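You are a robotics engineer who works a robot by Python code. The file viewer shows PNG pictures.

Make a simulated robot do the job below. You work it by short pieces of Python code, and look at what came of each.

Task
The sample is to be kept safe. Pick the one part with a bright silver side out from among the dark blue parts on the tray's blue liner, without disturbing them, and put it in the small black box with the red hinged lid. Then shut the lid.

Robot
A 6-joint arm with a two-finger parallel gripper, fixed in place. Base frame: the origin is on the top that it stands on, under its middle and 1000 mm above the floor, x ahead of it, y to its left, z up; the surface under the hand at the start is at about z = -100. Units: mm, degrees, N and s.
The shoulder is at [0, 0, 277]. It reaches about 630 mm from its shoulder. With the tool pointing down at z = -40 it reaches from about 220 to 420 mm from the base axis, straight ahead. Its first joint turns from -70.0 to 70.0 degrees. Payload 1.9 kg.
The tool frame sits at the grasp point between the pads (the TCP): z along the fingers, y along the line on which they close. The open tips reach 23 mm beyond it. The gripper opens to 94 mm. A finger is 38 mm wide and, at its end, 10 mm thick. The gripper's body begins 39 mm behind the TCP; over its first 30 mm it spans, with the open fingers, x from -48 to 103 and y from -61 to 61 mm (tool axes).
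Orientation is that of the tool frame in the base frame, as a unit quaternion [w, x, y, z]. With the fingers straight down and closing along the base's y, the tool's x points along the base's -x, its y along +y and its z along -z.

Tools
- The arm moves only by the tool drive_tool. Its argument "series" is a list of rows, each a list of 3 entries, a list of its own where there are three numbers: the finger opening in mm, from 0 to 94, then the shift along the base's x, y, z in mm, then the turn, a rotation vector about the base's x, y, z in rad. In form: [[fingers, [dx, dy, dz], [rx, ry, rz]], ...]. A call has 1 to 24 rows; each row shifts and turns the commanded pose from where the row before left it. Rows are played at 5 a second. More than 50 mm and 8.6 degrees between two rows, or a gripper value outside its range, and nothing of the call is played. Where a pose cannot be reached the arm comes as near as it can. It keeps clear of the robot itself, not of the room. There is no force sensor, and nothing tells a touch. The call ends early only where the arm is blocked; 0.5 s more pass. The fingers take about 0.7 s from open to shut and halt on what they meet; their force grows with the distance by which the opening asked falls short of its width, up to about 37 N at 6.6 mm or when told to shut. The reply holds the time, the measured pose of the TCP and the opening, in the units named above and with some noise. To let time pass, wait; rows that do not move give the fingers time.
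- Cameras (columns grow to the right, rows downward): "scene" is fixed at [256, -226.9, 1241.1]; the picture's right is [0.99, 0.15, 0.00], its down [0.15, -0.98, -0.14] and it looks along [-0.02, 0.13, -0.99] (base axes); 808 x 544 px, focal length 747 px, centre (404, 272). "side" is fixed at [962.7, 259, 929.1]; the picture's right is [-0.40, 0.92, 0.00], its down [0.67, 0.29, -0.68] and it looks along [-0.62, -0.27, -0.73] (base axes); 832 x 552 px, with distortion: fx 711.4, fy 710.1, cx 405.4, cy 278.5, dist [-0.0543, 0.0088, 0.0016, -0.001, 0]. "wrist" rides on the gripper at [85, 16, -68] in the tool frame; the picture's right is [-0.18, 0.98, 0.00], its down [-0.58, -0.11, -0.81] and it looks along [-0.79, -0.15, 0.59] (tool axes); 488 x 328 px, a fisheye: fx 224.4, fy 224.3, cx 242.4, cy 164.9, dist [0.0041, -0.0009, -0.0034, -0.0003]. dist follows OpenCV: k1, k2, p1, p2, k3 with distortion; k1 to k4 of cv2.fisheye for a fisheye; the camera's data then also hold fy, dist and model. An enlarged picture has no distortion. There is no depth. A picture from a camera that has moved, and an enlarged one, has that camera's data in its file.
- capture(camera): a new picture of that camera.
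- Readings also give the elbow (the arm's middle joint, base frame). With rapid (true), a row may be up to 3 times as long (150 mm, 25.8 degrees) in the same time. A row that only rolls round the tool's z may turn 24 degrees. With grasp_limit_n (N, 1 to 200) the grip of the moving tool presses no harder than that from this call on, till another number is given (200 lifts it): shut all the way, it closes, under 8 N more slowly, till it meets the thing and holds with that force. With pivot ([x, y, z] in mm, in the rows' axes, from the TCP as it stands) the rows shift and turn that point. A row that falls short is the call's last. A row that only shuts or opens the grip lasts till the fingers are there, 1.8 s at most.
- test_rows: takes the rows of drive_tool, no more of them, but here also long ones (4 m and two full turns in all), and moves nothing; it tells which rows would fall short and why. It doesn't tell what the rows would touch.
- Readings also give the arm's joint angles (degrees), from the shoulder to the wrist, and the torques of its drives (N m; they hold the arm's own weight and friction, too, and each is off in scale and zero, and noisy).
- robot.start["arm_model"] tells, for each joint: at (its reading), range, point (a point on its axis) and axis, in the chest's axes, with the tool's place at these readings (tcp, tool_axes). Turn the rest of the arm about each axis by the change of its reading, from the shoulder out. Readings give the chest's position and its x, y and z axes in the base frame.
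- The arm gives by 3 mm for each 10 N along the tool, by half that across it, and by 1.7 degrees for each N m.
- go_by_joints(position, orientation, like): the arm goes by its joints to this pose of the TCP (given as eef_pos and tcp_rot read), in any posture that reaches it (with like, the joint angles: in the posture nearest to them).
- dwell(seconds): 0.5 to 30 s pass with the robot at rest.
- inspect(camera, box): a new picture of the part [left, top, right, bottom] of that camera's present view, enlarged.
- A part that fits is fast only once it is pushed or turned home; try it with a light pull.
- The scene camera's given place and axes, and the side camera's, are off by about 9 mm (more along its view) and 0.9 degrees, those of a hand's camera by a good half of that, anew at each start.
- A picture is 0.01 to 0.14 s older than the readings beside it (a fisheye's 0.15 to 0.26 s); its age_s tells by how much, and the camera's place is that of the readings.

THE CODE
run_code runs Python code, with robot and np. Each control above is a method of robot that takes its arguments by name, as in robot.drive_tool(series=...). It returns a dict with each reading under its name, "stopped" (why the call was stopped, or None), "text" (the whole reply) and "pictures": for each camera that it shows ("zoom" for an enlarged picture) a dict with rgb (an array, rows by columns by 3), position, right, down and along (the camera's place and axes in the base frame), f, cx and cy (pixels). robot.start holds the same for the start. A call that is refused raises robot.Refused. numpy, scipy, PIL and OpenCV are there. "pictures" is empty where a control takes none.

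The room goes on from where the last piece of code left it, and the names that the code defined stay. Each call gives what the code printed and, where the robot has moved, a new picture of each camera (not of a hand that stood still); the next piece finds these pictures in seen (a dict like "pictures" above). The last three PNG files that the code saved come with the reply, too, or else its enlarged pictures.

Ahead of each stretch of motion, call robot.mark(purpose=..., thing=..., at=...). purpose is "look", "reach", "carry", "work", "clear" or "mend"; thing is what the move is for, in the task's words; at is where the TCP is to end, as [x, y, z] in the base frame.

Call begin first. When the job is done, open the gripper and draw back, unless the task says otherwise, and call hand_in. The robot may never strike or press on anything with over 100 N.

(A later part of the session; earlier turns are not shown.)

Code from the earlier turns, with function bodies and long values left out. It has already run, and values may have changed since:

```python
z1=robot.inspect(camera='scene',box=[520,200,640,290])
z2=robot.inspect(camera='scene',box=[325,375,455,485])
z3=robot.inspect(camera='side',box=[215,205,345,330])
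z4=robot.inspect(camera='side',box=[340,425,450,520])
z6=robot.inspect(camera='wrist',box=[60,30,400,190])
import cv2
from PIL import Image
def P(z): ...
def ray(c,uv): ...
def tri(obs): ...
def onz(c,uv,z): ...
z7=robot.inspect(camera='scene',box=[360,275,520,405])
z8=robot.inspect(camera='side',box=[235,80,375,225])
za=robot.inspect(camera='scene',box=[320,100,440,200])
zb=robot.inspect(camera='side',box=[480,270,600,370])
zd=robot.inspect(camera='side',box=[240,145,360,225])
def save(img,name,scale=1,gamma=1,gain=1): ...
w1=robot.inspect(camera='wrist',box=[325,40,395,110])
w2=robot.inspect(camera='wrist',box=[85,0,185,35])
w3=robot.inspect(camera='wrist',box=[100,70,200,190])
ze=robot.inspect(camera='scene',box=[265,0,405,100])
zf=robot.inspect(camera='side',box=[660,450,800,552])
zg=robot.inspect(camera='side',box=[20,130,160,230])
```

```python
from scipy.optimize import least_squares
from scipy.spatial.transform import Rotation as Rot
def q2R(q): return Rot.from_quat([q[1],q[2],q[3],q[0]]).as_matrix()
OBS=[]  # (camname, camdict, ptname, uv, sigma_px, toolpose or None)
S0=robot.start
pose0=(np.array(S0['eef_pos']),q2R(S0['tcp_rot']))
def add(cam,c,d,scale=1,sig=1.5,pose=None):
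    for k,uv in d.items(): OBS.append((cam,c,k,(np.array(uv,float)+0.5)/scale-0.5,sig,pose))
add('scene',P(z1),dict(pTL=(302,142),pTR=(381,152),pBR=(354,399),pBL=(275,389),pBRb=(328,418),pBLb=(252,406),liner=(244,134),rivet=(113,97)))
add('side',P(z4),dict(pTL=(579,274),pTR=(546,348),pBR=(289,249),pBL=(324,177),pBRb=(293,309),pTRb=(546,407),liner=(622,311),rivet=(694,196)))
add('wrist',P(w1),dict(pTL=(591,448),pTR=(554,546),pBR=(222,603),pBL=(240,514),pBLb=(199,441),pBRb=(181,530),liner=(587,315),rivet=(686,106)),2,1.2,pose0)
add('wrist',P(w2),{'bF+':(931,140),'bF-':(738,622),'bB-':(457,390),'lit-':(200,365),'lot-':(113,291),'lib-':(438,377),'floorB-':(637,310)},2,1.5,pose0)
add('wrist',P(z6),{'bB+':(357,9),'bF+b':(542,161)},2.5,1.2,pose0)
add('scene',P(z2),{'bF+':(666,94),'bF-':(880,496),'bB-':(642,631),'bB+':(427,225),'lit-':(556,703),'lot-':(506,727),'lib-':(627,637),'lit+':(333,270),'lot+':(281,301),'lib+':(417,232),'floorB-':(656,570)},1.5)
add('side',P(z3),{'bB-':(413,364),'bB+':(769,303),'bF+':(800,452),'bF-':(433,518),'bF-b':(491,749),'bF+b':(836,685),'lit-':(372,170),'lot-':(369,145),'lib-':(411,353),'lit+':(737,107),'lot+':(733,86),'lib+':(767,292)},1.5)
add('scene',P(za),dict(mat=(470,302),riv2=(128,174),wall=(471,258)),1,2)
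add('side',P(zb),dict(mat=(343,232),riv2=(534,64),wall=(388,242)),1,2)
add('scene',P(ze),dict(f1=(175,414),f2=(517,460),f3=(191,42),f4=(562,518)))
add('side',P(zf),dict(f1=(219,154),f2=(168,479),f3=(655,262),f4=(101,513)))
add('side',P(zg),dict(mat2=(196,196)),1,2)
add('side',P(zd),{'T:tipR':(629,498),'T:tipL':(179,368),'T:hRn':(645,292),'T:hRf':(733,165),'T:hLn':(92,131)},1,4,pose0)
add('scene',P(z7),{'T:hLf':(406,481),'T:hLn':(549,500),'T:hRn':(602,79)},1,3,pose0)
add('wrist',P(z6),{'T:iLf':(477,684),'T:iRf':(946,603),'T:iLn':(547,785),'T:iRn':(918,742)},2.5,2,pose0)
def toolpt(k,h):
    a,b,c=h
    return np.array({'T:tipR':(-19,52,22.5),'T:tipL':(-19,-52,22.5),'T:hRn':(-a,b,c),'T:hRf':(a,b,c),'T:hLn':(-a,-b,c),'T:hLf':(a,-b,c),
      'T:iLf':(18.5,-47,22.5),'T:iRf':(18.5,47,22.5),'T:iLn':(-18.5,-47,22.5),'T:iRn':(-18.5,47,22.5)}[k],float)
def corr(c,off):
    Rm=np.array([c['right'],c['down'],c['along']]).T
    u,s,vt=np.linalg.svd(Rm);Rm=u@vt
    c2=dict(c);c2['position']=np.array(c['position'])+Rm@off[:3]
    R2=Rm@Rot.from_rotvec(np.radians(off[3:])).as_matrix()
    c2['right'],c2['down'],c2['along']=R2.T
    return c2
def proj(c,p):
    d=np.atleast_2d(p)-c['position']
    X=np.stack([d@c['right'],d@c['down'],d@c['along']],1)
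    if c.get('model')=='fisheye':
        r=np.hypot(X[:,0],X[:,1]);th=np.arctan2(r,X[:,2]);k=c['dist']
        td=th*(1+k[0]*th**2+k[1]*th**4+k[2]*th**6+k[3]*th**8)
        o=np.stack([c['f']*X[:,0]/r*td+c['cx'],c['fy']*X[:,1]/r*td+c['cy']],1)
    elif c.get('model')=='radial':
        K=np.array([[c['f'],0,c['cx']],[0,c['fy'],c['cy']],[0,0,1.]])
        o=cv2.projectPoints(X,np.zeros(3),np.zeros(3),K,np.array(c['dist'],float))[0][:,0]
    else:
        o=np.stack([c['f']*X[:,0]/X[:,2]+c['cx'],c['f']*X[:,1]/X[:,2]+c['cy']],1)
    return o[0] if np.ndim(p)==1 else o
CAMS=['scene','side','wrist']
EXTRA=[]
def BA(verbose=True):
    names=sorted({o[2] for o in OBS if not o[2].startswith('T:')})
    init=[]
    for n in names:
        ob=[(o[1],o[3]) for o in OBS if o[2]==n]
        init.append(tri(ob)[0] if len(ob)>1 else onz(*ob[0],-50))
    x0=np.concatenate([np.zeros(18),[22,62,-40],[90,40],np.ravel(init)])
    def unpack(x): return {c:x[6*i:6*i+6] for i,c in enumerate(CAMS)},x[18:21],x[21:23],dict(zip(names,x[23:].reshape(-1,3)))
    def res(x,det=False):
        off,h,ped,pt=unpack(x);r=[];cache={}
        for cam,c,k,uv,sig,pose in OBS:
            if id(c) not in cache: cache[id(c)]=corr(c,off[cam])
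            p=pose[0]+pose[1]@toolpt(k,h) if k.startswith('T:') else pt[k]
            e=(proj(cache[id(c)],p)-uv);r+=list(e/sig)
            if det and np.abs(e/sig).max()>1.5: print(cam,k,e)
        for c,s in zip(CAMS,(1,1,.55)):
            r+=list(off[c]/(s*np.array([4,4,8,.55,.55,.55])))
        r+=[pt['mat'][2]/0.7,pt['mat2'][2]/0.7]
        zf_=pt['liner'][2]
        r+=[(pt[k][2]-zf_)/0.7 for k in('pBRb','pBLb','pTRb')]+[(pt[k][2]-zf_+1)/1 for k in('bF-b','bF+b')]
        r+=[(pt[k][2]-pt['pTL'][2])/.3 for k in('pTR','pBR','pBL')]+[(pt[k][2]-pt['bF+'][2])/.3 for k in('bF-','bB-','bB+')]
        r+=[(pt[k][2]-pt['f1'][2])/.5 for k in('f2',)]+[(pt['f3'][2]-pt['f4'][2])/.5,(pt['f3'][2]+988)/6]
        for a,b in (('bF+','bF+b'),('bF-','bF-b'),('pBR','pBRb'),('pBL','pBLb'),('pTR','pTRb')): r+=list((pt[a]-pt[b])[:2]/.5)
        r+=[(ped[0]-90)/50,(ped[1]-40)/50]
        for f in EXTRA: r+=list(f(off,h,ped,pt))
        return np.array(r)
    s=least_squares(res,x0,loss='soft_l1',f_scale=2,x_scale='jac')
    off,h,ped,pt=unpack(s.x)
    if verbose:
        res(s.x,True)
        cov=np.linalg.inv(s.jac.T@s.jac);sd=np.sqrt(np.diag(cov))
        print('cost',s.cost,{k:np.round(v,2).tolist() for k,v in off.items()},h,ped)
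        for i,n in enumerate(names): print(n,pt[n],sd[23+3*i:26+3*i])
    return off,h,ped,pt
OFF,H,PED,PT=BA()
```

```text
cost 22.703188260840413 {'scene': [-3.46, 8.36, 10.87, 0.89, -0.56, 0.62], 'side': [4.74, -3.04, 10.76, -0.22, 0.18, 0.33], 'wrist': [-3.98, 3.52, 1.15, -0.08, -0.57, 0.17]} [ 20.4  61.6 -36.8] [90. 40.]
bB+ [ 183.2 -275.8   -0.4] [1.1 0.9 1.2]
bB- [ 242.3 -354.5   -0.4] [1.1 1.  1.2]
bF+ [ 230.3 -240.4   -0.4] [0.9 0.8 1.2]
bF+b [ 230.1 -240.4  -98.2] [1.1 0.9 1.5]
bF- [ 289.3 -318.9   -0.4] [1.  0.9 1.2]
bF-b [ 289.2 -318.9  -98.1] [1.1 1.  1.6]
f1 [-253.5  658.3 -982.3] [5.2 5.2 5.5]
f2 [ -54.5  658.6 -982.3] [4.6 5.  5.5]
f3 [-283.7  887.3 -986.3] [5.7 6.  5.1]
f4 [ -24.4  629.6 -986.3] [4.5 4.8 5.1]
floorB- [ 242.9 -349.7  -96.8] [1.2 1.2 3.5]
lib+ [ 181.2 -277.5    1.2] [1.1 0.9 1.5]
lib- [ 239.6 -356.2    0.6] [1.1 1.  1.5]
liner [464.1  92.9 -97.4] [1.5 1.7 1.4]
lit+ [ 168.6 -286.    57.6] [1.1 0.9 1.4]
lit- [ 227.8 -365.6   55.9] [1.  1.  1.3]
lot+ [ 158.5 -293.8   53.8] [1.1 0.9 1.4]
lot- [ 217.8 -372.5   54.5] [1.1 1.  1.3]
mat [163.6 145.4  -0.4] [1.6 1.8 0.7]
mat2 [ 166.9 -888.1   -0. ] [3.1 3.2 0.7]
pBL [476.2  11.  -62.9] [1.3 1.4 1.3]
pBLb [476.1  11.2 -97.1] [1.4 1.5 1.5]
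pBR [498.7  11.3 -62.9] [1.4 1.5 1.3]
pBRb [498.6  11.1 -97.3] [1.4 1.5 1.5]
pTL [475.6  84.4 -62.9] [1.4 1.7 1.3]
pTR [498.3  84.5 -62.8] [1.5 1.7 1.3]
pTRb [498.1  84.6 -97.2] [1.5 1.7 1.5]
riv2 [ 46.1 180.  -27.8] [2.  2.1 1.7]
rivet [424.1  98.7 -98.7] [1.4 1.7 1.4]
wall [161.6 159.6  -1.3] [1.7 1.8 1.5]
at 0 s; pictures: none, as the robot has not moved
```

```python
AM=robot.start['arm_model']
JA=np.array(AM['at']);JP=np.array(AM['point']);JX=np.array(AM['axis']);JR=np.array(AM['range'])
CH=np.array([0,0,277.])
IDX=[0,1,3,4,5,6]
R_t0=np.array(AM['tool_axes']).T
u_,s_,vt_=np.linalg.svd(R_t0);R_t0=u_@vt_
def FK(q,full=False):
    R=np.eye(3);t=np.zeros(3);pts=[]
    for j,i in enumerate(IDX):
        pts.append(R@JP[i]+t+CH)
        Ri=Rot.from_rotvec(JX[i]/np.linalg.norm(JX[i])*np.radians(q[j]-JA[i])).as_matrix()
        t=t+R@(JP[i]-Ri@JP[i]);R=R@Ri
    p=R@np.array(AM['tcp'])+t+CH
    return (p,R@R_t0,pts) if full else (p,R@R_t0)
def IK(p,R,q0):
    def f(q):
        a,b=FK(q);return np.concatenate([a-p,200*Rot.from_matrix(b@R.T).as_rotvec(),1e-4*(q-q0)])
    s=least_squares(f,np.clip(q0,JR[IDX,0]+.01,JR[IDX,1]-.01),bounds=(JR[IDX,0],JR[IDX,1]))
    return s.x,np.linalg.norm(s.fun[:6])
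q_start=JA[IDX]
def cc(cam,c): return corr(c,OFF[cam])
sc=cc('scene',P(z2));sd_=cc('side',P(z3));wr=cc('wrist',P(w2))
BC=np.mean([PT[k] for k in('bF+','bF-','bB-','bB+')],0)
U=(PT['bF+']+PT['bF-']-PT['bB+']-PT['bB-']);U[2]=0;U/=np.linalg.norm(U)
V=np.array([-U[1],U[0],0]);ZZ=np.array([0,0,1.])
def box(p): return np.array([(p-BC)@U,(p-BC)@V,p[2]])
print(BC,np.degrees(np.arctan2(U[1],U[0])))
for k in PT:
    if k[0] in 'bl' and k!='liner' or k=='floorB-':print(k,box(PT[k]))
for uv in[(659,119),(860,491),(648,609),(451,229)]: print('inner',box(onz(sc,np.array(uv)/1.5,BC[2])))
for n,a,b in[('tab tip+',(468,411),(599,145)),('tab tip-',(520,513),(512,157)),('tab root+',(376,458),(594,103)),('tab root-',(428,561),(506,118)),('lip+',(343,445),(609,76)),('lip-',(422,598),(481,97)),('keeper+',(752,219),(682,482)),('keeper-',(821,353),(558,504))]:
    p,r=tri([(sc,np.array(a)/1.5),(sd_,np.array(b)/1.5)]);print(n,box(p),np.round(r,1))
# gripper geometry
s7=cc('scene',P(z7));s8=cc('side',P(z8));sdd=cc('side',P(zd))
def tool(p,pose=pose0): return pose[1].T@(p-pose[0])
for n,a,b in[('block top +y',(692,238),(383,290)),('block top -y',(682,349),(280,297)),('cam corner',(152,96),(598,92)),('cam c2',(241,140),(578,137))]:
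    p,r=tri([(s7,a),(s8,b)]);print(n,tool(p),np.round(r,1))
for uv in [(406,481),(549,500),(398,425),(580,451),(400,400),(600,420),(632,115)]: print(uv,[tool(onz(s7,uv,z)) for z in(318,335,360)])
for uv in [(119,165),(152,96),(241,140),(210,212)]: print(uv,[tool(onz(s7,uv,z)) for z in(340,355,370)])
# neighbours
s1=cc('scene',P(z1))
for uv in [(563,129),(641,137),(624,385),(546,377),(275,501),(354,509)]: print('nb',onz(s1,uv,-63))
s4=cc('side',P(z4))
print(tri([(s1,(275,501)),(s4,(208,146))]),tri([(s1,(354,509)),(s4,(173,217))]))
```

```text
[ 236.3 -297.4   -0.4] 37.02893954481979
bB+ [-29.3  49.2  -0.4]
bB- [-29.6 -49.2  -0.4]
bF+ [29.5 49.1 -0.4]
bF+b [ 29.4  49.2 -98.2]
bF- [ 29.4 -49.1  -0.4]
bF-b [ 29.3 -49.1 -98.1]
floorB- [-26.2 -45.8 -96.8]
lib+ [-32.   49.    1.2]
lib- [-32.8 -49.    0.6]
lit+ [-47.1  49.8  57.6]
lit- [-47.9 -49.4  55.9]
lot+ [-60.   49.7  53.8]
lot- [-60.  -48.9  54.5]
inner [26.  44.8 -0.4]
inner [ 26.2 -46.   -0.4]
inner [-26.1 -45.9  -0.4]
inner [-25.2  45.8  -0.4]
tab tip+ [-35.7  11.3  62.6] [0.1 0.1]
tab tip- [-36.  -11.9  63.2] [0.1 0.1]
tab root+ [-57.2  12.   58.4] [0.1 0.1]
tab root- [-57.7 -11.7  57.8] [0.1 0.1]
lip+ [-61.5  17.5  63.3] [0.1 0.1]
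lip- [-61.8 -17.3  63.1] [0. 0.]
keeper+ [33.6 16.5  0.6] [0.3 0.3]
keeper- [ 32.9 -16.3   0. ] [0.1 0.1]
block top +y [-43.   19.1 -89.9] [5.6 5.6]
block top -y [-47.6 -14.3 -80.8] [1.3 1.3]
cam corner [106.4  32.5 -80.1] [0.6 0.6]
cam c2 [ 83.1  29.2 -73. ] [4.9 4.9]
(406, 481) [array([ 20.2, -61.9, -36.7]), array([ 20.9, -61.9, -53.7]), array([ 21.8, -61.9, -78.7])]
(549, 500) [array([-21.1, -61.3, -36.7]), array([-19.7, -61.3, -53.7]), array([-17.7, -61.3, -78.7])]
(398, 425) [array([ 24.7, -46.5, -36.7]), array([ 25.3, -46.7, -53.7]), array([ 26.1, -47.2, -78.7])]
(580, 451) [array([-28.1, -46.2, -36.7]), array([-26.6, -46.5, -53.7]), array([-24.3, -46.9, -78.7])]
(400, 400) [array([ 25.1, -39.3, -36.7]), array([ 25.7, -39.7, -53.7]), array([ 26.5, -40.3, -78.7])]
(600, 420) [array([-32.7, -36.6, -36.7]), array([-31.1, -37.1, -53.7]), array([-28.7, -37.8, -78.7])]
(632, 115) [array([-30.6,  52.4, -36.7]), array([-29. ,  50.3, -53.7]), array([-26.7,  47.2, -78.7])]
(119, 165) [array([114.3,  14.4, -58.7]), array([113.3,  13.1, -73.7]), array([112.3,  11.8, -88.7])]
(152, 96) [array([108. ,  35.3, -58.7]), array([107.1,  33.7, -73.7]), array([106.2,  32. , -88.7])]
(241, 140) [array([ 80.9,  26.5, -58.7]), array([ 80.5,  25. , -73.7]), array([ 80. ,  23.5, -88.7])]
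(210, 212) [array([ 86.6,   4.9, -58.7]), array([ 86.1,   3.7, -73.7]), array([ 85.5,   2.6, -88.7])]
nb [550.2  99.2 -63. ]
nb [572.9 100.  -63. ]
nb [575.6  26.4 -63. ]
nb [553.1  25.5 -63. ]
nb [479.9 -21.7 -63. ]
nb [502.6 -20.7 -63. ]
(array([479.9, -21.6, -63.2]), [np.float64(0.0544634976907519), np.float64(0.054463497690751476)]) (array([502.6, -20.8, -62.6]), [np.float64(0.07454698624008277), np.float64(0.07454698624002014)])
at 0 s; pictures: none, as the robot has not moved
```

```python
def RR(az,lean):
    e=np.array([np.cos(np.radians(az)),np.sin(np.radians(az)),0]);l=np.radians(lean)
    z=-np.sin(l)*e-np.cos(l)*ZZ;x=np.cos(l)*e-np.sin(l)*ZZ
    return np.array([x,np.cross(z,x),z]).T
def E(az): return np.array([np.cos(np.radians(az)),np.sin(np.radians(az)),0])
def walk(keys,q,n=8,show=True):
    tot=np.zeros(6);minj5=999;mx=0;worst=0
    for (n0,p0,a0,l0),(n1,p1,a1,l1) in zip(keys[:-1],keys[1:]):
        seg=np.zeros(6);m5=999
        for s in np.linspace(0,1,n+1)[1:]:
            q2,e=IK(np.array(p0)*(1-s)+np.array(p1)*s,RR(a0+(a1-a0)*s,l0+(l1-l0)*s),q)
            seg+=abs(q2-q);m5=min(m5,abs(q2[4]));worst=max(worst,e);q=q2
        tot+=seg
        if show: print(f'{n1:10s}',np.array(p1),q,'travel',seg,'min|j5| %.0f err %.1f'%(m5,e),'wrist',FK(q,True)[2][4])
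    return q,tot,worst
# drawer side wall
w1c=cc('wrist',P(w1))
for uv in[(200,25),(400,55),(600,83)]: print([onz(s1,uv,z) for z in(-98,-80,-60)])
for uv in[(650,550),(740,345),(825,145)]: print([onz(s4,uv,z) for z in(-98,-80,-60)])
for psi,spot in((0,(390,20)),(-30,(385,-30)),(-53,(370,-80))):
  beta=45
  print('psi',psi)
  h=E(90+psi);sp=np.array([*spot,-60.])
  g=sp-h*(36.7-20+23*np.sin(np.radians(beta))+19*np.cos(np.radians(beta)));g[2]=-64
  bx=BC+U*10+ZZ*8
  keys=[('s',pose0[0],180,0),('pre',(460,48,0),180,30),('pick',(483,48,-60),180,30),('lift',(470,45,-20),180,30),('set',sp,180+psi,30),('up',sp+ZZ*45,180+psi,20),
   ('pre2',g+ZZ*50,90+psi,-beta),('grasp2',g,90+psi,-beta),('lift2',g+ZZ*70,90+psi,-beta+20),('over',bx+ZZ*90,37,90-beta),('in',bx,37,90-beta),('out',bx+ZZ*80+U*10,37,25),('behind',BC-U*88+ZZ*95,37,0),('shut',BC-U*5+ZZ*36,37,0)]
  print(walk(keys,q_start)[1:])
```

```text
[array([447.2, 124.5, -98. ]), array([444.5, 119.6, -80. ]), array([441.6, 114.2, -60. ])]
[array([507.6, 123.8, -98. ]), array([504.1, 119. , -80. ]), array([500.3, 113.6, -60. ])]
[array([567.7, 123.8, -98. ]), array([563.5, 118.9, -80. ]), array([558.7, 113.5, -60. ])]
[array([523.3, 124.3, -98. ]), array([530.8, 126.7, -80. ]), array([539.2, 129.3, -60. ])]
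[array([460.8, 125.8, -98. ]), array([469.5, 128.1, -80. ]), array([479.1, 130.7, -60. ])]
[array([395.7, 126.6, -98. ]), array([405.5, 128.9, -80. ]), array([416.4, 131.5, -60. ])]
psi 0
pre        [460  48   0] [ -7.3  77.8  72.  -85.9   4.2  90.1] travel [ 36.5  47.2  42.6 115.5  83.1 144.4] min|j5| 4 err 0.0 wrist [376.5  48.1 144.6]
pick       [483  48 -60] [ -6.9  96.5  43.3 -21.5  12.6  20.9] travel [ 0.4 18.7 28.7 64.4  8.4 69.2] min|j5| 4 err 0.0 wrist [399.5  48.1  84.6]
lift       [470  45 -20] [ -6.6  83.6  63.4 -48.5   5.2  51.5] travel [ 0.2 12.9 20.1 26.9  7.4 30.7] min|j5| 5 err 0.0 wrist [386.5  45.1 124.6]
set        [390.  20. -60.] [  -6.3   83.4   86.5 -164.    21.5  159.8] travel [  1.5   2.5  23.  115.5  19.3 115.1] min|j5| 4 err 16.0 wrist [316.1  34.7  87.2]
up         [390.  20. -15.] [  -3.5   72.9   90.8 -163.3    4.5  164.3] travel [ 2.8 10.5  4.3  0.7 17.1  4.5] min|j5| 4 err 0.0 wrist [332.9  20.1 141.9]
pre2       [390.  -26.4 -14. ] [ 19.5  78.3  93.9 -75.3 -46.  172. ] travel [22.9  5.4 10.4 87.9 50.5  7.7] min|j5| 6 err 93.2 wrist [ 290.9 -102.9  107.9]
grasp2     [390.  -26.4 -64. ] [ 19.2  87.4  85.1 -75.6 -45.  172. ] travel [0.3 9.1 8.8 0.3 1.  0. ] min|j5| 45 err 92.5 wrist [ 291.8 -101.6   66.9]
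lift2      [390.  -26.4   6. ] [ 13.3  70.4  97.7 -79.7 -26.5 172. ] travel [ 5.9 17.  12.6  4.1 18.5  0. ] min|j5| 27 err 73.0 wrist [307.7 -72.7 147.2]
over       [ 244.3 -291.4   97.6] [ 33.1  68.7  68.6 -68.8  81.9 113.5] travel [ 19.8  18.9  47.8 130.7 108.4 127.7] min|j5| 8 err 0.0 wrist [ 338.6 -220.4  215.7]
in         [ 244.3 -291.4    7.6] [ 33.1  86.5  54.9 -68.7  78.3 118. ] travel [ 0.  17.8 13.7  0.1  3.6  4.5] min|j5| 78 err 0.0 wrist [ 338.6 -220.4  125.7]
out        [ 252.2 -285.3   87.6] [ 38.2  62.6  75.7 -47.5  61.8 109.5] travel [ 5.2 23.8 20.8 21.2 16.6  9.6] min|j5| 62 err 0.0 wrist [ 308.7 -242.9  238.9]
behind     [ 166.  -350.4   94.6] [ 64.7  58.1  78.7 -13.2  50.3  65.1] travel [26.4  6.   9.9 34.3 16.9 44.3] min|j5| 48 err 0.0 wrist [ 166.1 -350.4  261.6]
shut       [ 232.3 -300.4   35.6] [ 52.3  66.7  79.2 -10.2  39.6  80.5] travel [12.4  8.6  3.   3.  10.7 15.4] min|j5| 40 err 0.0 wrist [ 232.3 -300.5  202.6]
(array([134.3, 198.3, 245.9, 604.6, 361.5, 573.1]), np.float64(93.21113439170541))
psi -30
pre        [460  48   0] [ -7.3  77.8  72.  -85.9   4.2  90.1] travel [ 36.5  47.2  42.6 115.5  83.1 144.4] min|j5| 4 err 0.0 wrist [376.5  48.1 144.6]
pick       [483  48 -60] [ -6.9  96.5  43.3 -21.5  12.6  20.9] travel [ 0.4 18.7 28.7 64.4  8.4 69.2] min|j5| 4 err 0.0 wrist [399.5  48.1  84.6]
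lift       [470  45 -20] [ -6.6  83.6  63.4 -48.5   5.2  51.5] travel [ 0.2 12.9 20.1 26.9  7.4 30.7] min|j5| 5 err 0.0 wrist [386.5  45.1 124.6]
set        [385. -30. -60.] [  -2.2   83.7   87.7 -144.2   26.8  161.6] travel [  4.5   2.9  24.3  95.7  21.6 110. ] min|j5| 6 err 0.0 wrist [312.7  11.8  84.6]
up         [385. -30. -15.] [  0.2  73.1  90.  -96.6  11.3 119.3] travel [ 2.4 10.6  2.3 47.5 15.5 42.3] min|j5| 11 err 0.0 wrist [335.6  -1.4 141.9]
pre2       [361.8 -70.2 -14. ] [29.7 82.4 78.3 57.1 56.1 11.5] travel [ 29.4   9.3  36.9 153.7  44.7 107.8] min|j5| 18 err 0.0 wrist [ 302.8 -172.5  104.1]
grasp2     [361.8 -70.2 -64. ] [29.7 93.8 65.9 56.1 56.4 12.6] travel [ 0.  11.5 12.5  1.1  0.4  1.3] min|j5| 56 err 0.0 wrist [ 302.8 -172.5   54.1]
lift2      [361.8 -70.2   6. ] [21.9 71.6 85.9 46.1 35.5 38.8] travel [ 7.8 22.2 20.1 11.7 20.9 26.1] min|j5| 36 err 0.0 wrist [ 326.6 -131.3  157.4]
over       [ 244.3 -291.4   97.6] [ 33.1  68.7  68.6 -68.8  81.9 113.5] travel [ 11.2  17.9  27.  114.9  60.4  84.3] min|j5| 29 err 0.0 wrist [ 338.6 -220.4  215.7]
in         [ 244.3 -291.4    7.6] [ 33.1  86.5  54.9 -68.7  78.3 118. ] travel [ 0.  17.8 13.7  0.1  3.6  4.5] min|j5| 78 err 0.0 wrist [ 338.6 -220.4  125.7]
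out        [ 252.2 -285.3   87.6] [ 38.2  62.6  75.7 -47.5  61.8 109.5] travel [ 5.2 23.8 20.8 21.2 16.6  9.6] min|j5| 62 err 0.0 wrist [ 308.7 -242.9  238.9]
behind     [ 166.  -350.4   94.6] [ 64.7  58.1  78.7 -13.2  50.3  65.1] travel [26.4  6.   9.9 34.3 16.9 44.3] min|j5| 48 err 0.0 wrist [ 166.1 -350.4  261.6]
shut       [ 232.3 -300.4   35.6] [ 52.3  66.7  79.2 -10.2  39.6  80.5] travel [12.4  8.6  3.   3.  10.7 15.4] min|j5| 40 err 0.0 wrist [ 232.3 -300.5  202.6]
(array([136.3, 209.3, 262. , 690. , 310.2, 689.9]), np.float64(1.1684390588482063e-05))
psi -53
pre        [460  48   0] [ -7.3  77.8  72.  -85.9   4.2  90.1] travel [ 36.5  47.2  42.6 115.5  83.1 144.4] min|j5| 4 err 0.0 wrist [376.5  48.1 144.6]
pick       [483  48 -60] [ -6.9  96.5  43.3 -21.5  12.6  20.9] travel [ 0.4 18.7 28.7 64.4  8.4 69.2] min|j5| 4 err 0.0 wrist [399.5  48.1  84.6]
lift       [470  45 -20] [ -6.6  83.6  63.4 -48.5   5.2  51.5] travel [ 0.2 12.9 20.1 26.9  7.4 30.7] min|j5| 5 err 0.0 wrist [386.5  45.1 124.6]
set        [370. -80. -60.] [   2.4   84.2   85.2 -118.6   28.4  152.6] travel [  9.    4.   21.7  79.9  23.2 101.1] min|j5| 7 err 0.0 wrist [319.8 -13.2  84.6]
up         [370. -80. -15.] [  5.8  73.3  89.3 -81.1  17.3 117.3] travel [ 3.5 10.9  4.1 37.5 11.1 35.3] min|j5| 17 err 0.0 wrist [335.7 -34.3 141.9]
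pre2       [ 332.9 -107.9  -14. ] [36.9 78.7 96.6 88.  51.1 -6.9] travel [ 31.    5.4  32.1 169.1  33.9 124.2] min|j5| 21 err 0.0 wrist [ 238.7 -179.   104.1]
grasp2     [ 332.9 -107.9  -64. ] [36.9 89.7 85.6 88.1 51.1 -7. ] travel [ 0.  11.1 11.   0.7  0.2  1. ] min|j5| 51 err 0.0 wrist [ 238.7 -179.    54.1]
lift2      [ 332.9 -107.9    6. ] [28.5 68.2 99.6 80.3 26.2 23.3] travel [ 8.3 21.5 13.9 12.9 24.9 30.4] min|j5| 26 err 0.0 wrist [ 276.6 -150.4  157.4]
over       [ 244.3 -291.4   97.6] [ 33.1  68.7  68.6 -68.8  81.9 113.5] travel [  4.5  14.   31.  149.1  66.5 100.1] min|j5| 21 err 0.0 wrist [ 338.6 -220.4  215.7]
in         [ 244.3 -291.4    7.6] [ 33.1  86.5  54.9 -68.7  78.3 118. ] travel [ 0.  17.8 13.7  0.1  3.6  4.5] min|j5| 78 err 0.0 wrist [ 338.6 -220.4  125.7]
out        [ 252.2 -285.3   87.6] [ 38.2  62.6  75.7 -47.5  61.8 109.5] travel [ 5.2 23.8 20.8 21.2 16.6  9.6] min|j5| 62 err 0.0 wrist [ 308.7 -242.9  238.9]
behind     [ 166.  -350.4   94.6] [ 64.7  58.1  78.7 -13.2  50.3  65.1] travel [26.4  6.   9.9 34.3 16.9 44.3] min|j5| 48 err 0.0 wrist [ 166.1 -350.4  261.6]
shut       [ 232.3 -300.4   35.6] [ 52.3  66.7  79.2 -10.2  39.6  80.5] travel [12.4  8.6  3.   3.  10.7 15.4] min|j5| 40 err 0.0 wrist [ 232.3 -300.5  202.6]
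(array([137.5, 201.8, 252.7, 714.6, 306.5, 710.3]), np.float64(1.1684390588482063e-05))
at 0 s; pictures: none, as the robot has not moved
```

```python
def IKb(p,R,seeds=((0,60),(-90,90),(90,-90),(-90,-90),(90,90))):
    best=None
    az=-np.degrees(np.arctan2(p[1],p[0]))
    for a,b in seeds:
        q,e=IK(p,R,np.array([az,80,70,a,40,b]))
        if e<0.05 and q[4]>0: return q
    return None
LP=27;beta=35
qpick=IKb(np.array([483,48,-61.]),RR(180,LP));print(qpick)
res=[]
for opt,(azb,lb) in dict(i=(37,90-beta),ii=(217,beta-90)).items():
    qbox=IKb(BC+U*10+ZZ*60,RR(azb,lb));qlid=IKb(BC-U*60+ZZ*60,RR(azb,0));print(opt,qbox,qlid)
    for spot in[(390,0),(390,-100),(340,0),(340,-100),(290,-30),(290,-110)]:
        for psi in(-90,-70,-50,50,70,90):
            qs=IKb(np.array([*spot,-61.]),RR(180+psi,LP))
            if qs is None: continue
            for sg in(1,-1):
                ha=psi+90*sg
                g=np.array([*spot,-65.])-E(ha)*46
                qg=IKb(g,RR(ha,-beta) if opt=='i' else RR(ha+180,beta))
                if qg is None: continue
                Q=np.array([qpick,qs,qg,qbox,qlid]);d=abs(np.diff(Q,axis=0))
                res.append((np.linalg.norm(d*[2,2,1.5,1,1,1],axis=1).sum(),opt,spot,psi,ha,qs,qg))
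res.sort(key=lambda r:r[0])
for r in res[:25]: print(round(r[0]),*r[1:])
```

```text
[ -6.7  98.2  37.6 -15.3  20.4  10.5]
i [ 30.6  81.5  56.9 -78.4  92.1 113.6] [ 60.5  63.   79.5 -11.3  43.6  71.1]
ii [ 30.6  81.5  57.  -78.4  92.1 -66.3] [  60.6   63.    79.6  -11.3   43.5 -108.8]
689 i (390, -100) -50 40 [   7.    85.5   76.7 -103.2   21.1  132.7] [34.2 88.7 74.4 70.7 39.4 19.9]
708 i (390, -100) 50 -40 [  24.9   89.7   61.6   43.8   38.3 -131.7] [   1.8   85.2   95.2 -152.8   41.   -10.1]
723 i (390, -100) -70 20 [  4.5  88.1  67.1 -71.9  31.7 115.9] [ 30.   85.7  90.4 115.7  37.9  -4.2]
743 i (390, 0) 50 -40 [   9.7   85.7   75.8   73.7   27.1 -143.2] [ -17.9   85.7   90.7 -127.3   38.5  -15.5]
752 i (390, 0) -50 40 [ -9.7  85.7  75.7 -87.2  27.1 129.3] [ 17.9  85.7  90.7 107.5  38.5  -4.3]
760 i (390, -100) -90 0 [  3.6  92.6  52.9 -55.9  48.1 108.7] [ 21.9  84.9  99.4 148.3  45.4 -14.4]
774 i (390, 0) -70 20 [-11.1  88.9  64.2 -63.1  39.7 117.3] [ 10.7  84.9 101.2 140.9  47.  -17.1]
791 i (340, -100) 90 0 [  27.4   90.9   57.9   16.9   57.4 -157.9] [ 26.8  85.6 111.6 144.6  59.5 -25.8]
797 ii (390, -100) -90 0 [  3.6  92.6  52.9 -55.9  48.1 108.7] [ 21.9  84.9  99.4 148.3  45.5 165.6]
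799 ii (390, 0) -70 20 [-11.1  88.9  64.2 -63.1  39.7 117.3] [ 10.7  84.9 101.2 140.9  47.  162.9]
799 i (290, -110) 90 0 [  32.7   85.5   76.5   25.    45.9 -167.8] [ 36.6  88.  120.1 137.3  70.  -38.3]
808 i (340, 0) 90 0 [  12.6   86.    74.8   38.1   41.8 -157.7] [ -0.   86.9 117.1 160.9  69.4 -19.1]
820 ii (390, -100) -50 40 [   7.    85.5   76.7 -103.2   21.1  132.7] [  34.2   88.7   74.4   70.8   39.4 -160.2]
831 i (290, -110) 70 -20 [  34.5   83.5   85.8   48.5   36.3 -169.1] [ 21.4  89.5 123.4 156.3  80.3 -23.7]
832 ii (340, -100) -90 0 [  4.1  85.2  77.9 -72.3  35.4 136. ] [ 26.7  85.6 111.6 144.6  59.5 154.2]
834 i (340, -100) -90 0 [  4.1  85.2  77.9 -72.3  35.4 136. ] [ 26.8  85.6 111.6 144.6  59.5 -25.8]
844 i (340, -100) -50 40 [   8.2   82.1   94.7 -140.7   28.5  167.5] [39.6 85.8 89.3 83.2 39.9 -1.8]
845 i (340, 0) -90 0 [-12.6  86.   74.8 -59.7  41.9 136. ] [ -0.   86.9 117.1 160.9  69.4 -19.1]
851 ii (340, 0) -70 20 [-12.8  83.6  85.1 -83.5  32.2 147.2] [ 13.2  86.1 113.9 140.1  61.7 149.8]
852 ii (340, 0) -90 0 [-12.6  86.   74.8 -59.7  41.9 136. ] [ -0.   86.9 117.1 160.9  69.4 160.9]
854 ii (340, -100) -70 20 [   5.2   83.1   87.5 -103.6   28.3  152. ] [ 35.7  84.9 103.1 120.4  46.6 157.5]
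856 i (340, -100) -70 20 [   5.2   83.1   87.5 -103.6   28.3  152. ] [ 35.7  84.9 103.1 120.4  46.5 -22.5]
861 i (290, -30) 50 -40 [ 20.   81.4 105.9 113.1  35.  157.3] [ -18.6   87.4  118.6 -158.7   61.8   11.4]
867 i (340, 0) -70 20 [-12.8  83.6  85.1 -83.5  32.2 147.2] [ 13.2  86.1 113.9 140.1  61.7 -30.2]
881 ii (340, 0) -50 40 [ -11.3   82.2   93.8 -118.6   29.3  164.2] [ 21.5  85.  104.7 116.7  47.  154.5]
at 0 s; pictures: none, as the robot has not moved
```

```python
from scipy.interpolate import PchipInterpolator
CMD=dict(k=np.array([307.8,-172.2,281.4,180,0,94.]),q=q_start.copy())
def plan(keys,vmax=38,wmax=6.5,nmin=2,ease=True):
    K=np.array([CMD['k']]+[list(k) for k in keys],float)
    def ang(a,b): return np.degrees(Rot.from_matrix(RR(*b[3:5])@RR(*a[3:5]).T).magnitude())
    L=np.array([max(np.linalg.norm(b[:3]-a[:3])/vmax,ang(a,b)/wmax,1e-3) for a,b in zip(K[:-1],K[1:])])
    s=np.concatenate([[0],np.cumsum(L)]);f=PchipInterpolator(s,K)
    ss=np.linspace(0,s[-1],200);D=f(ss)
    dl=np.array([max(np.linalg.norm(b[:3]-a[:3])/vmax,ang(a,b)/wmax,1e-6) for a,b in zip(D[:-1],D[1:])]);cl=np.concatenate([[0],np.cumsum(dl)])
    n=max(nmin,int(np.ceil(cl[-1]+(2 if ease else 0))))
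    w=np.ones(n)
    if ease and n>=4: w[0]=w[-1]=.35;w[1]=w[-2]=.75
    elif ease and n==3: w[0]=w[-1]=.6
    t=np.cumsum(w)/w.sum()*cl[-1]
    W=f(np.interp(t,cl,ss));W[-1]=K[-1]
    rows=[];prev=K[0]
    for k in W:
        rv=Rot.from_matrix(RR(*k[3:5])@RR(*prev[3:5]).T).as_rotvec()
        rows.append([round(float(np.clip(k[5],0,94)),1),[round(float(x),3) for x in k[:3]-prev[:3]],[round(float(x),6) for x in rv]]);prev=k
    return rows,W
def check(rows,W,show=True):
    q=CMD['q'].copy()
    for k in W:
        q2,e=IK(k[:3],RR(*k[3:5]),q)
        if show: print(k,q2,'dq %.0f e %.1f'%(abs(q2-q).max(),e))
        q=q2
    print(len(rows),'rows:',robot.test_rows(series=rows)['text'])
def report(r):
    global LAST,POSE
    LAST=r;POSE=(np.array(r['eef_pos']),q2R(r['tcp_rot']))
    CMD['q']=np.array(r['joint angles'])[IDX]
    e=np.degrees(Rot.from_matrix(POSE[1]@RR(*CMD['k'][3:5]).T).as_rotvec())
    print('t',r['time_s'],'stopped',r['stopped'],'pos',POSE[0],'err',POSE[0]-CMD['k'][:3],'rot err',np.round(e,2).tolist(),'open',r['opening'],'\nq',r['joint angles'],'tau',r['joint torques'])
def run(rows,W,**kw):
    r=robot.drive_tool(series=rows,**kw);CMD['k']=W[-1].copy();report(r);return r
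rows,W=plan([(420,-10,110,180,10,92),(472,47.8,-8,180,19,90)])
check(rows,W)
```

```text
[ 313.5 -163.1  274.8  180.     0.3   94. ] [ 27.5  31.   78.2 -24.   83.7 -51.7] dq 3 e 0.0
[ 325.5 -143.9  259.9  180.     1.    93.8] [ 24.   32.   80.7 -21.8  78.5 -46.4] dq 5 e 0.0
[ 341.4 -119.3  238.9  180.     2.    93.6] [ 19.6  34.2  83.  -19.1  71.7 -39.8] dq 7 e 0.0
[357.1 -95.7 216.5 180.    3.3  93.4] [ 15.4  37.1  84.2 -16.6  65.1 -33.7] dq 7 e 0.0
[372.5 -73.3 192.8 180.    4.7  93.1] [ 11.5  40.8  84.4 -14.5  58.7 -28. ] dq 6 e 0.0
[387.7 -52.1 167.9 180.    6.2  92.8] [  8.   45.2  83.5 -12.7  52.7 -22.7] dq 6 e 0.0
[402.7 -32.  141.9 180.    7.9  92.4] [  4.8  50.2  81.4 -11.3  47.2 -17.9] dq 5 e 0.0
[417.4 -13.2 114.9 180.    9.7  92.1] [  1.9  55.7  78.1 -10.4  42.5 -13.3] dq 6 e 0.0
[431.8   4.2  86.7 180.   11.6  91.7] [ -0.6  61.8  73.5 -10.1  38.3  -9.1] dq 6 e 0.0
[445.3  19.8  57.2 180.   13.8  91.2] [ -2.8  68.5  67.9 -10.2  34.6  -5. ] dq 7 e 0.0
[458.3  33.9  26.6 180.   16.2  90.6] [ -4.7  75.8  60.6 -11.   31.9  -1.1] dq 7 e 0.0
[467.7  43.6   3.1 180.   18.1  90.2] [ -6.   82.   53.3 -12.   30.9   1.5] dq 7 e 0.0
[472.   47.8  -8.  180.   19.   90. ] [ -6.5  85.2  49.2 -12.6  31.    2.5] dq 4 e 0.0
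13 rows: every row is in reach
at 0 s; pictures: scene, wrist, side
```

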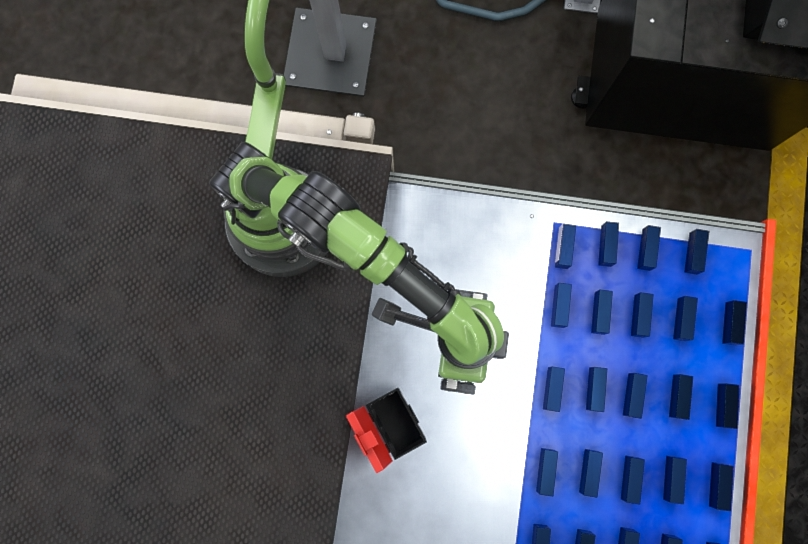

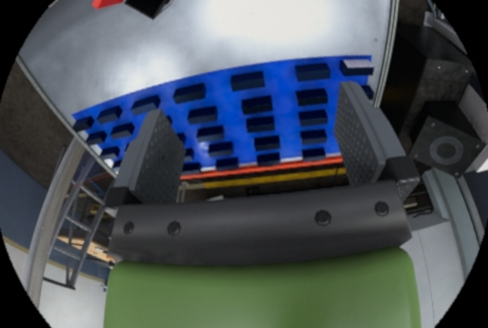

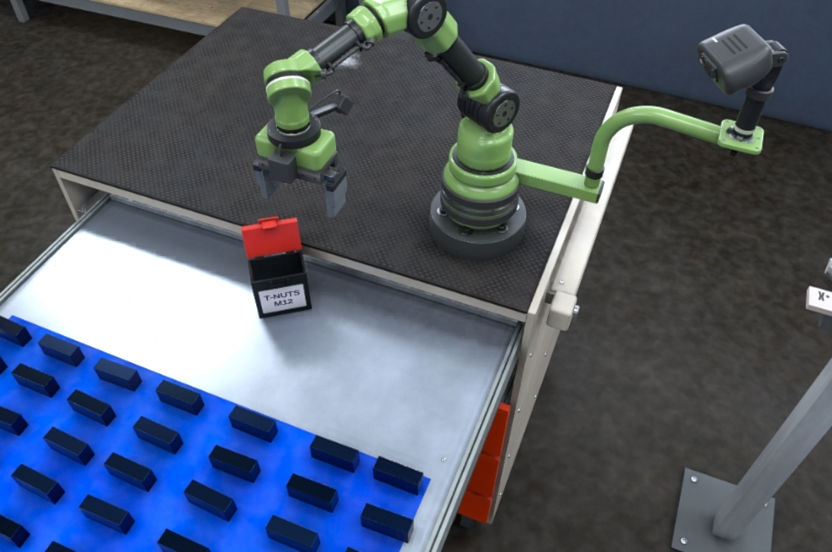

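```python
robot.mark(purpose='reach',thing='the part with a bright silver side',at=[483,48,-61])
r=run(rows,W)
w4=robot.inspect(camera='wrist',box=[130,50,370,200])
pose1=POSE
save(P(w4)['rgb'],'a.png',2,0.8,1.2)
c=cc('wrist',P(w4))
for k in('pTL','pTR','pBL','pBR','pBLb','liner'): print(k,proj(c,PT[k])*2)
```

```text
t 3.2 stopped None pos [470.8  48.   -7.5] err [-1.2  0.2  0.5] rot err [0.11, 0.11, 0.02] open 89.4 
q [-6.5, 84.9, 0.0, 50.1, -12.3, 30.5, 2.5] tau [0.13, -7.58, 0.27, -1.87, 0.15, -0.55, -0.1]
pTL [676.2 284.8]
pTR [664.6 373.7]
pBL [263.2 364.9]
pBR [309.4 435. ]
pBLb [266.5 220.1]
liner [704.6  54.3]
at 3 s; pictures: scene, wrist, side, a.png
```

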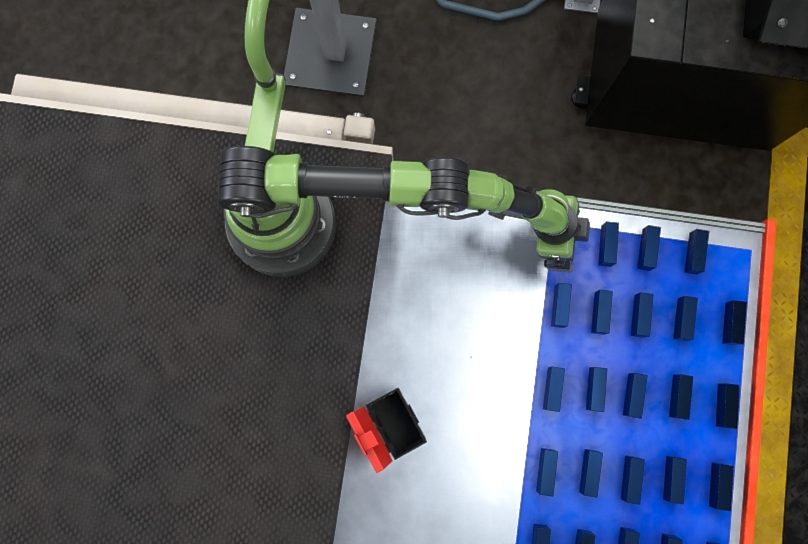

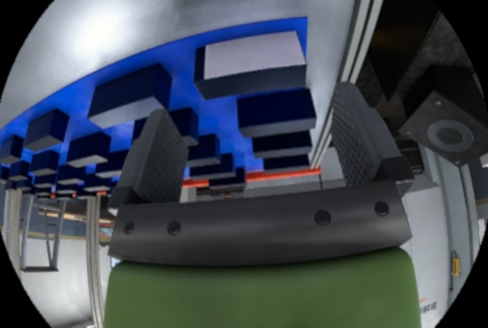

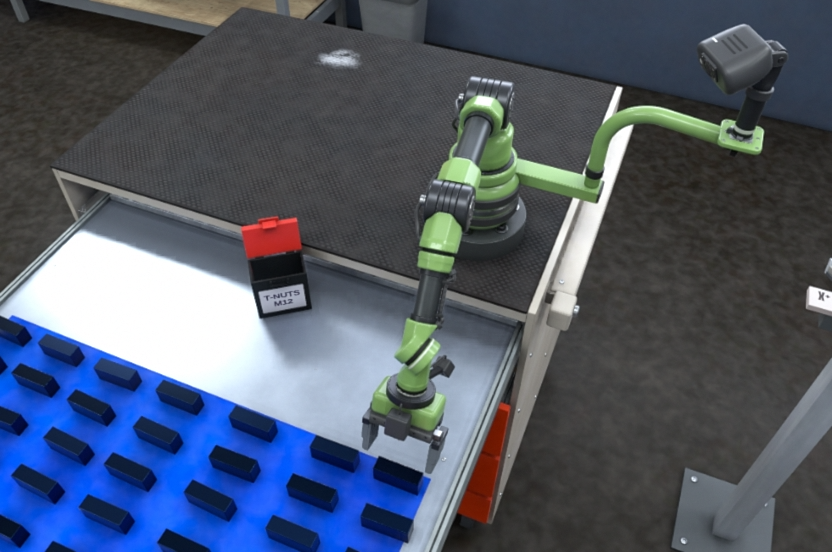

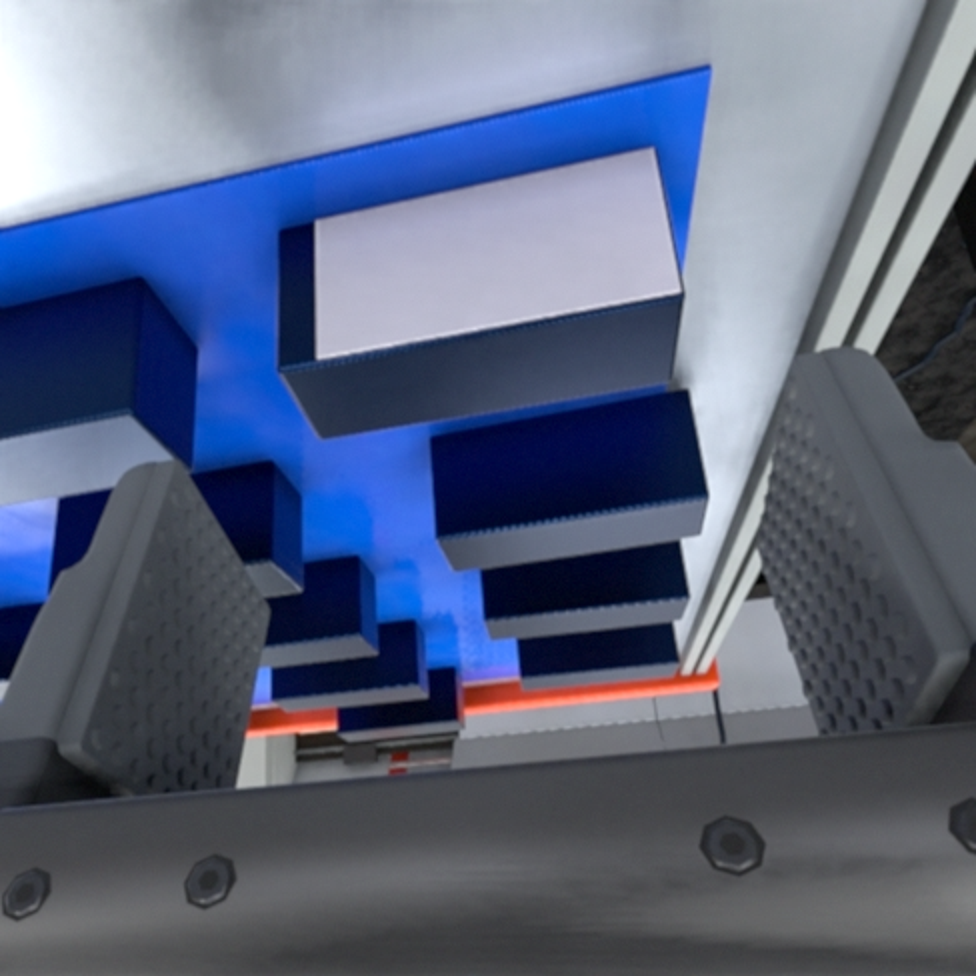

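```python
add('wrist',P(w4),dict(pTL=(682,292),pTR=(670,382),pBL=(279,371),pBR=(322,438),pBLb=(279,229),liner=(711,65)),2,1.0,pose1)
s5=robot.inspect(camera='side',box=[345,390,465,490])
s6=robot.inspect(camera='scene',box=[500,185,620,285])
OFF,H,PED,PT=BA()
for k,p in [('tipR',(-19,49.7,22.5)),('tipL',(-19,-49.7,22.5)),('hRn',(-H[0],H[1]-2.4,H[2])),('hRf',(H[0],H[1]-2.4,H[2])),('hLn',(-H[0],-H[1]+2.4,H[2])),('hLf',(H[0],-H[1]+2.4,H[2]))]:
    pw=pose1[0]+pose1[1]@np.array(p);print(k,proj(cc('side',P(s5)),pw),proj(cc('scene',P(s6)),pw))
```

```text
wrist T:iLf [ 3.3 -1.3]
cost 26.556467340254986 {'scene': [-5.9, 8.5, 5.24, 0.95, -0.42, 0.73], 'side': [3.82, -2.35, 4.28, -0.22, 0.27, 0.42], 'wrist': [-4.31, 3.49, -0.21, -0.28, -0.56, 0.32]} [ 20.6  61.9 -37.3] [90. 40.]
bB+ [ 183.1 -275.5   -1. ] [0.9 0.8 1. ]
bB- [ 242.3 -354.7   -1. ] [1.  0.8 1. ]
bF+ [ 230.4 -240.1   -0.9] [0.8 0.7 1. ]
bF+b [ 230.3 -240.1  -99. ] [0.9 0.9 1.1]
bF- [ 289.6 -319.1   -0.9] [0.9 0.8 1. ]
bF-b [ 289.5 -319.1  -98.9] [1.  0.9 1.1]
f1 [-250.5  663.3 -982.3] [3.  4.1 5.2]
f2 [ -51.   663.2 -982.3] [2.7 3.7 5.2]
f3 [-280.3  892.9 -986.3] [3.2 4.6 4.8]
f4 [ -20.8  634.1 -986.3] [2.6 3.5 4.8]
floorB- [ 243.2 -349.8  -97.7] [1.1 1.2 3.4]
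lib+ [ 181.1 -277.2    0.7] [1.  0.9 1.4]
lib- [ 239.6 -356.5    0. ] [1.  0.9 1.3]
liner [466.3  94.6 -98. ] [0.8 0.6 0.8]
lit+ [ 168.3 -285.8   57.3] [0.9 0.8 1.3]
lit- [ 227.5 -366.    55.4] [0.9 0.8 1.2]
lot+ [ 158.1 -293.7   53.5] [1.  0.9 1.3]
lot- [ 217.5 -372.9   54. ] [0.9 0.9 1.2]
mat [164.4 147.8  -0.5] [1.  1.1 0.7]
mat2 [ 165.9 -890.1    0. ] [2.3 2.8 0.7]
pBL [478.4  12.2 -63.2] [0.7 0.6 0.7]
pBLb [478.3  12.4 -97.5] [0.8 0.6 0.9]
pBR [501.   12.5 -63.3] [0.8 0.6 0.7]
pBRb [500.9  12.3 -97.8] [0.8 0.6 0.9]
pTL [477.8  85.9 -63.2] [0.8 0.6 0.7]
pTR [500.8  85.9 -63. ] [0.8 0.6 0.7]
pTRb [500.5  86.1 -97.7] [0.9 0.7 1. ]
riv2 [ 46.3 182.9 -28.3] [1.2 1.3 1.6]
rivet [426.2 100.4 -99.3] [0.8 0.7 1. ]
wall [162.3 162.1  -1.7] [1.  1.1 1.4]
tipR [534.5 454.6] [508.5 153.6]
tipL [195.5 324.1] [474.1 461.3]
hRn [599.8 303.9] [495.2  71.3]
hRf [651.1 208. ] [358.8  64.7]
hLn [180.8 148. ] [451.8 455.9]
hLf [244.  60.] [314.  444.6]
at 3 s; pictures: 026_zoom.png, 027_zoom.png
```

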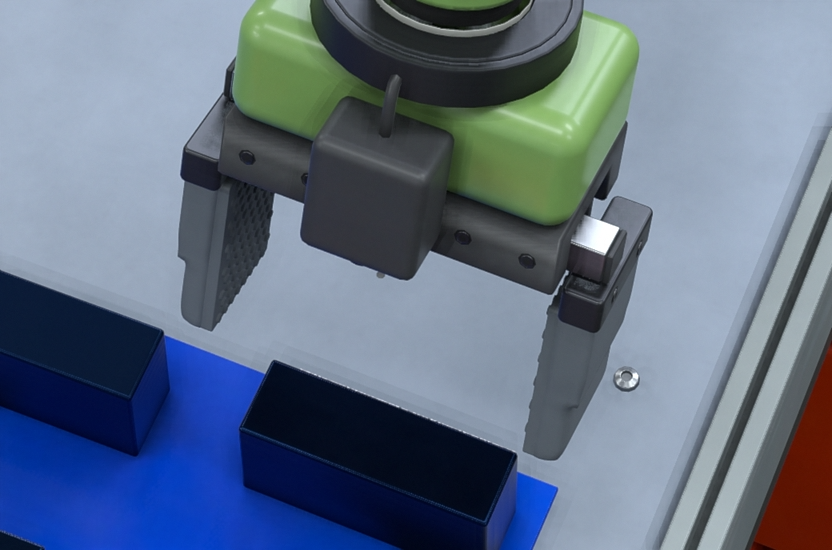

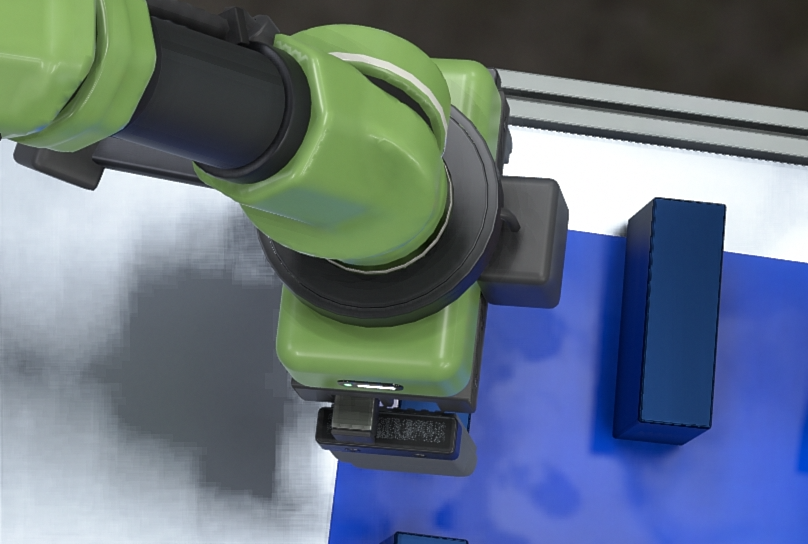

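```python
rows,W=plan([(486,49.1,-62,180,27,90)],vmax=20,wmax=4)
rows.append([64,[0,0,0],[0,0,0]]);W=np.vstack([W,W[-1]]);W[-1,5]=64
check(rows,W)
robot.mark(purpose='reach',thing='the part with a bright silver side',at=[486,49,-62])
r=run(rows,W)
pose2=POSE
w5=robot.inspect(camera='wrist',box=[130,50,370,200]);s7_=robot.inspect(camera='side',box=[345,410,465,510])
save(P(w5)['rgb'],'a.png',2,0.8,1.2);save(P(s7_)['rgb'],'b.png',1,0.8,1.2)
```

```text
[473.5  47.9 -13.9 180.   19.9  90. ] [ -6.6  86.5  48.2 -12.7  29.6   3.3] dq 2 e 0.0
[476.8  48.2 -26.6 180.   21.8  90. ] [ -6.6  89.5  45.7 -13.   27.    5. ] dq 3 e 0.0
[481.2  48.7 -43.4 180.   24.2  90. ] [ -6.7  93.9  41.2 -13.9  24.3   7.2] dq 5 e 0.0
[484.5  49.  -56.1 180.   26.1  90. ] [ -6.8  97.9  36.4 -14.6  23.1   8.5] dq 5 e 0.0
[486.   49.1 -62.  180.   27.   90. ] [ -6.8 100.   33.5 -14.9  23.    8.9] dq 3 e 0.0
[486.   49.1 -62.  180.   27.   64. ] [ -6.8 100.   33.5 -14.9  23.    8.9] dq 0 e 0.0
6 rows: every row is in reach
t 5.1 stopped None pos [486.9  49.5 -63.3] err [ 0.9  0.4 -1.3] rot err [0.25, 0.04, -0.06] open 74.8 
q [-6.7, 100.1, 0.0, 33.7, -14.6, 22.7, 8.8] tau [-0.17, -7.56, 0.01, -2.18, -0.04, -0.49, 0.01]
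at 5 s; pictures: scene, wrist, side, a.png, b.png
```

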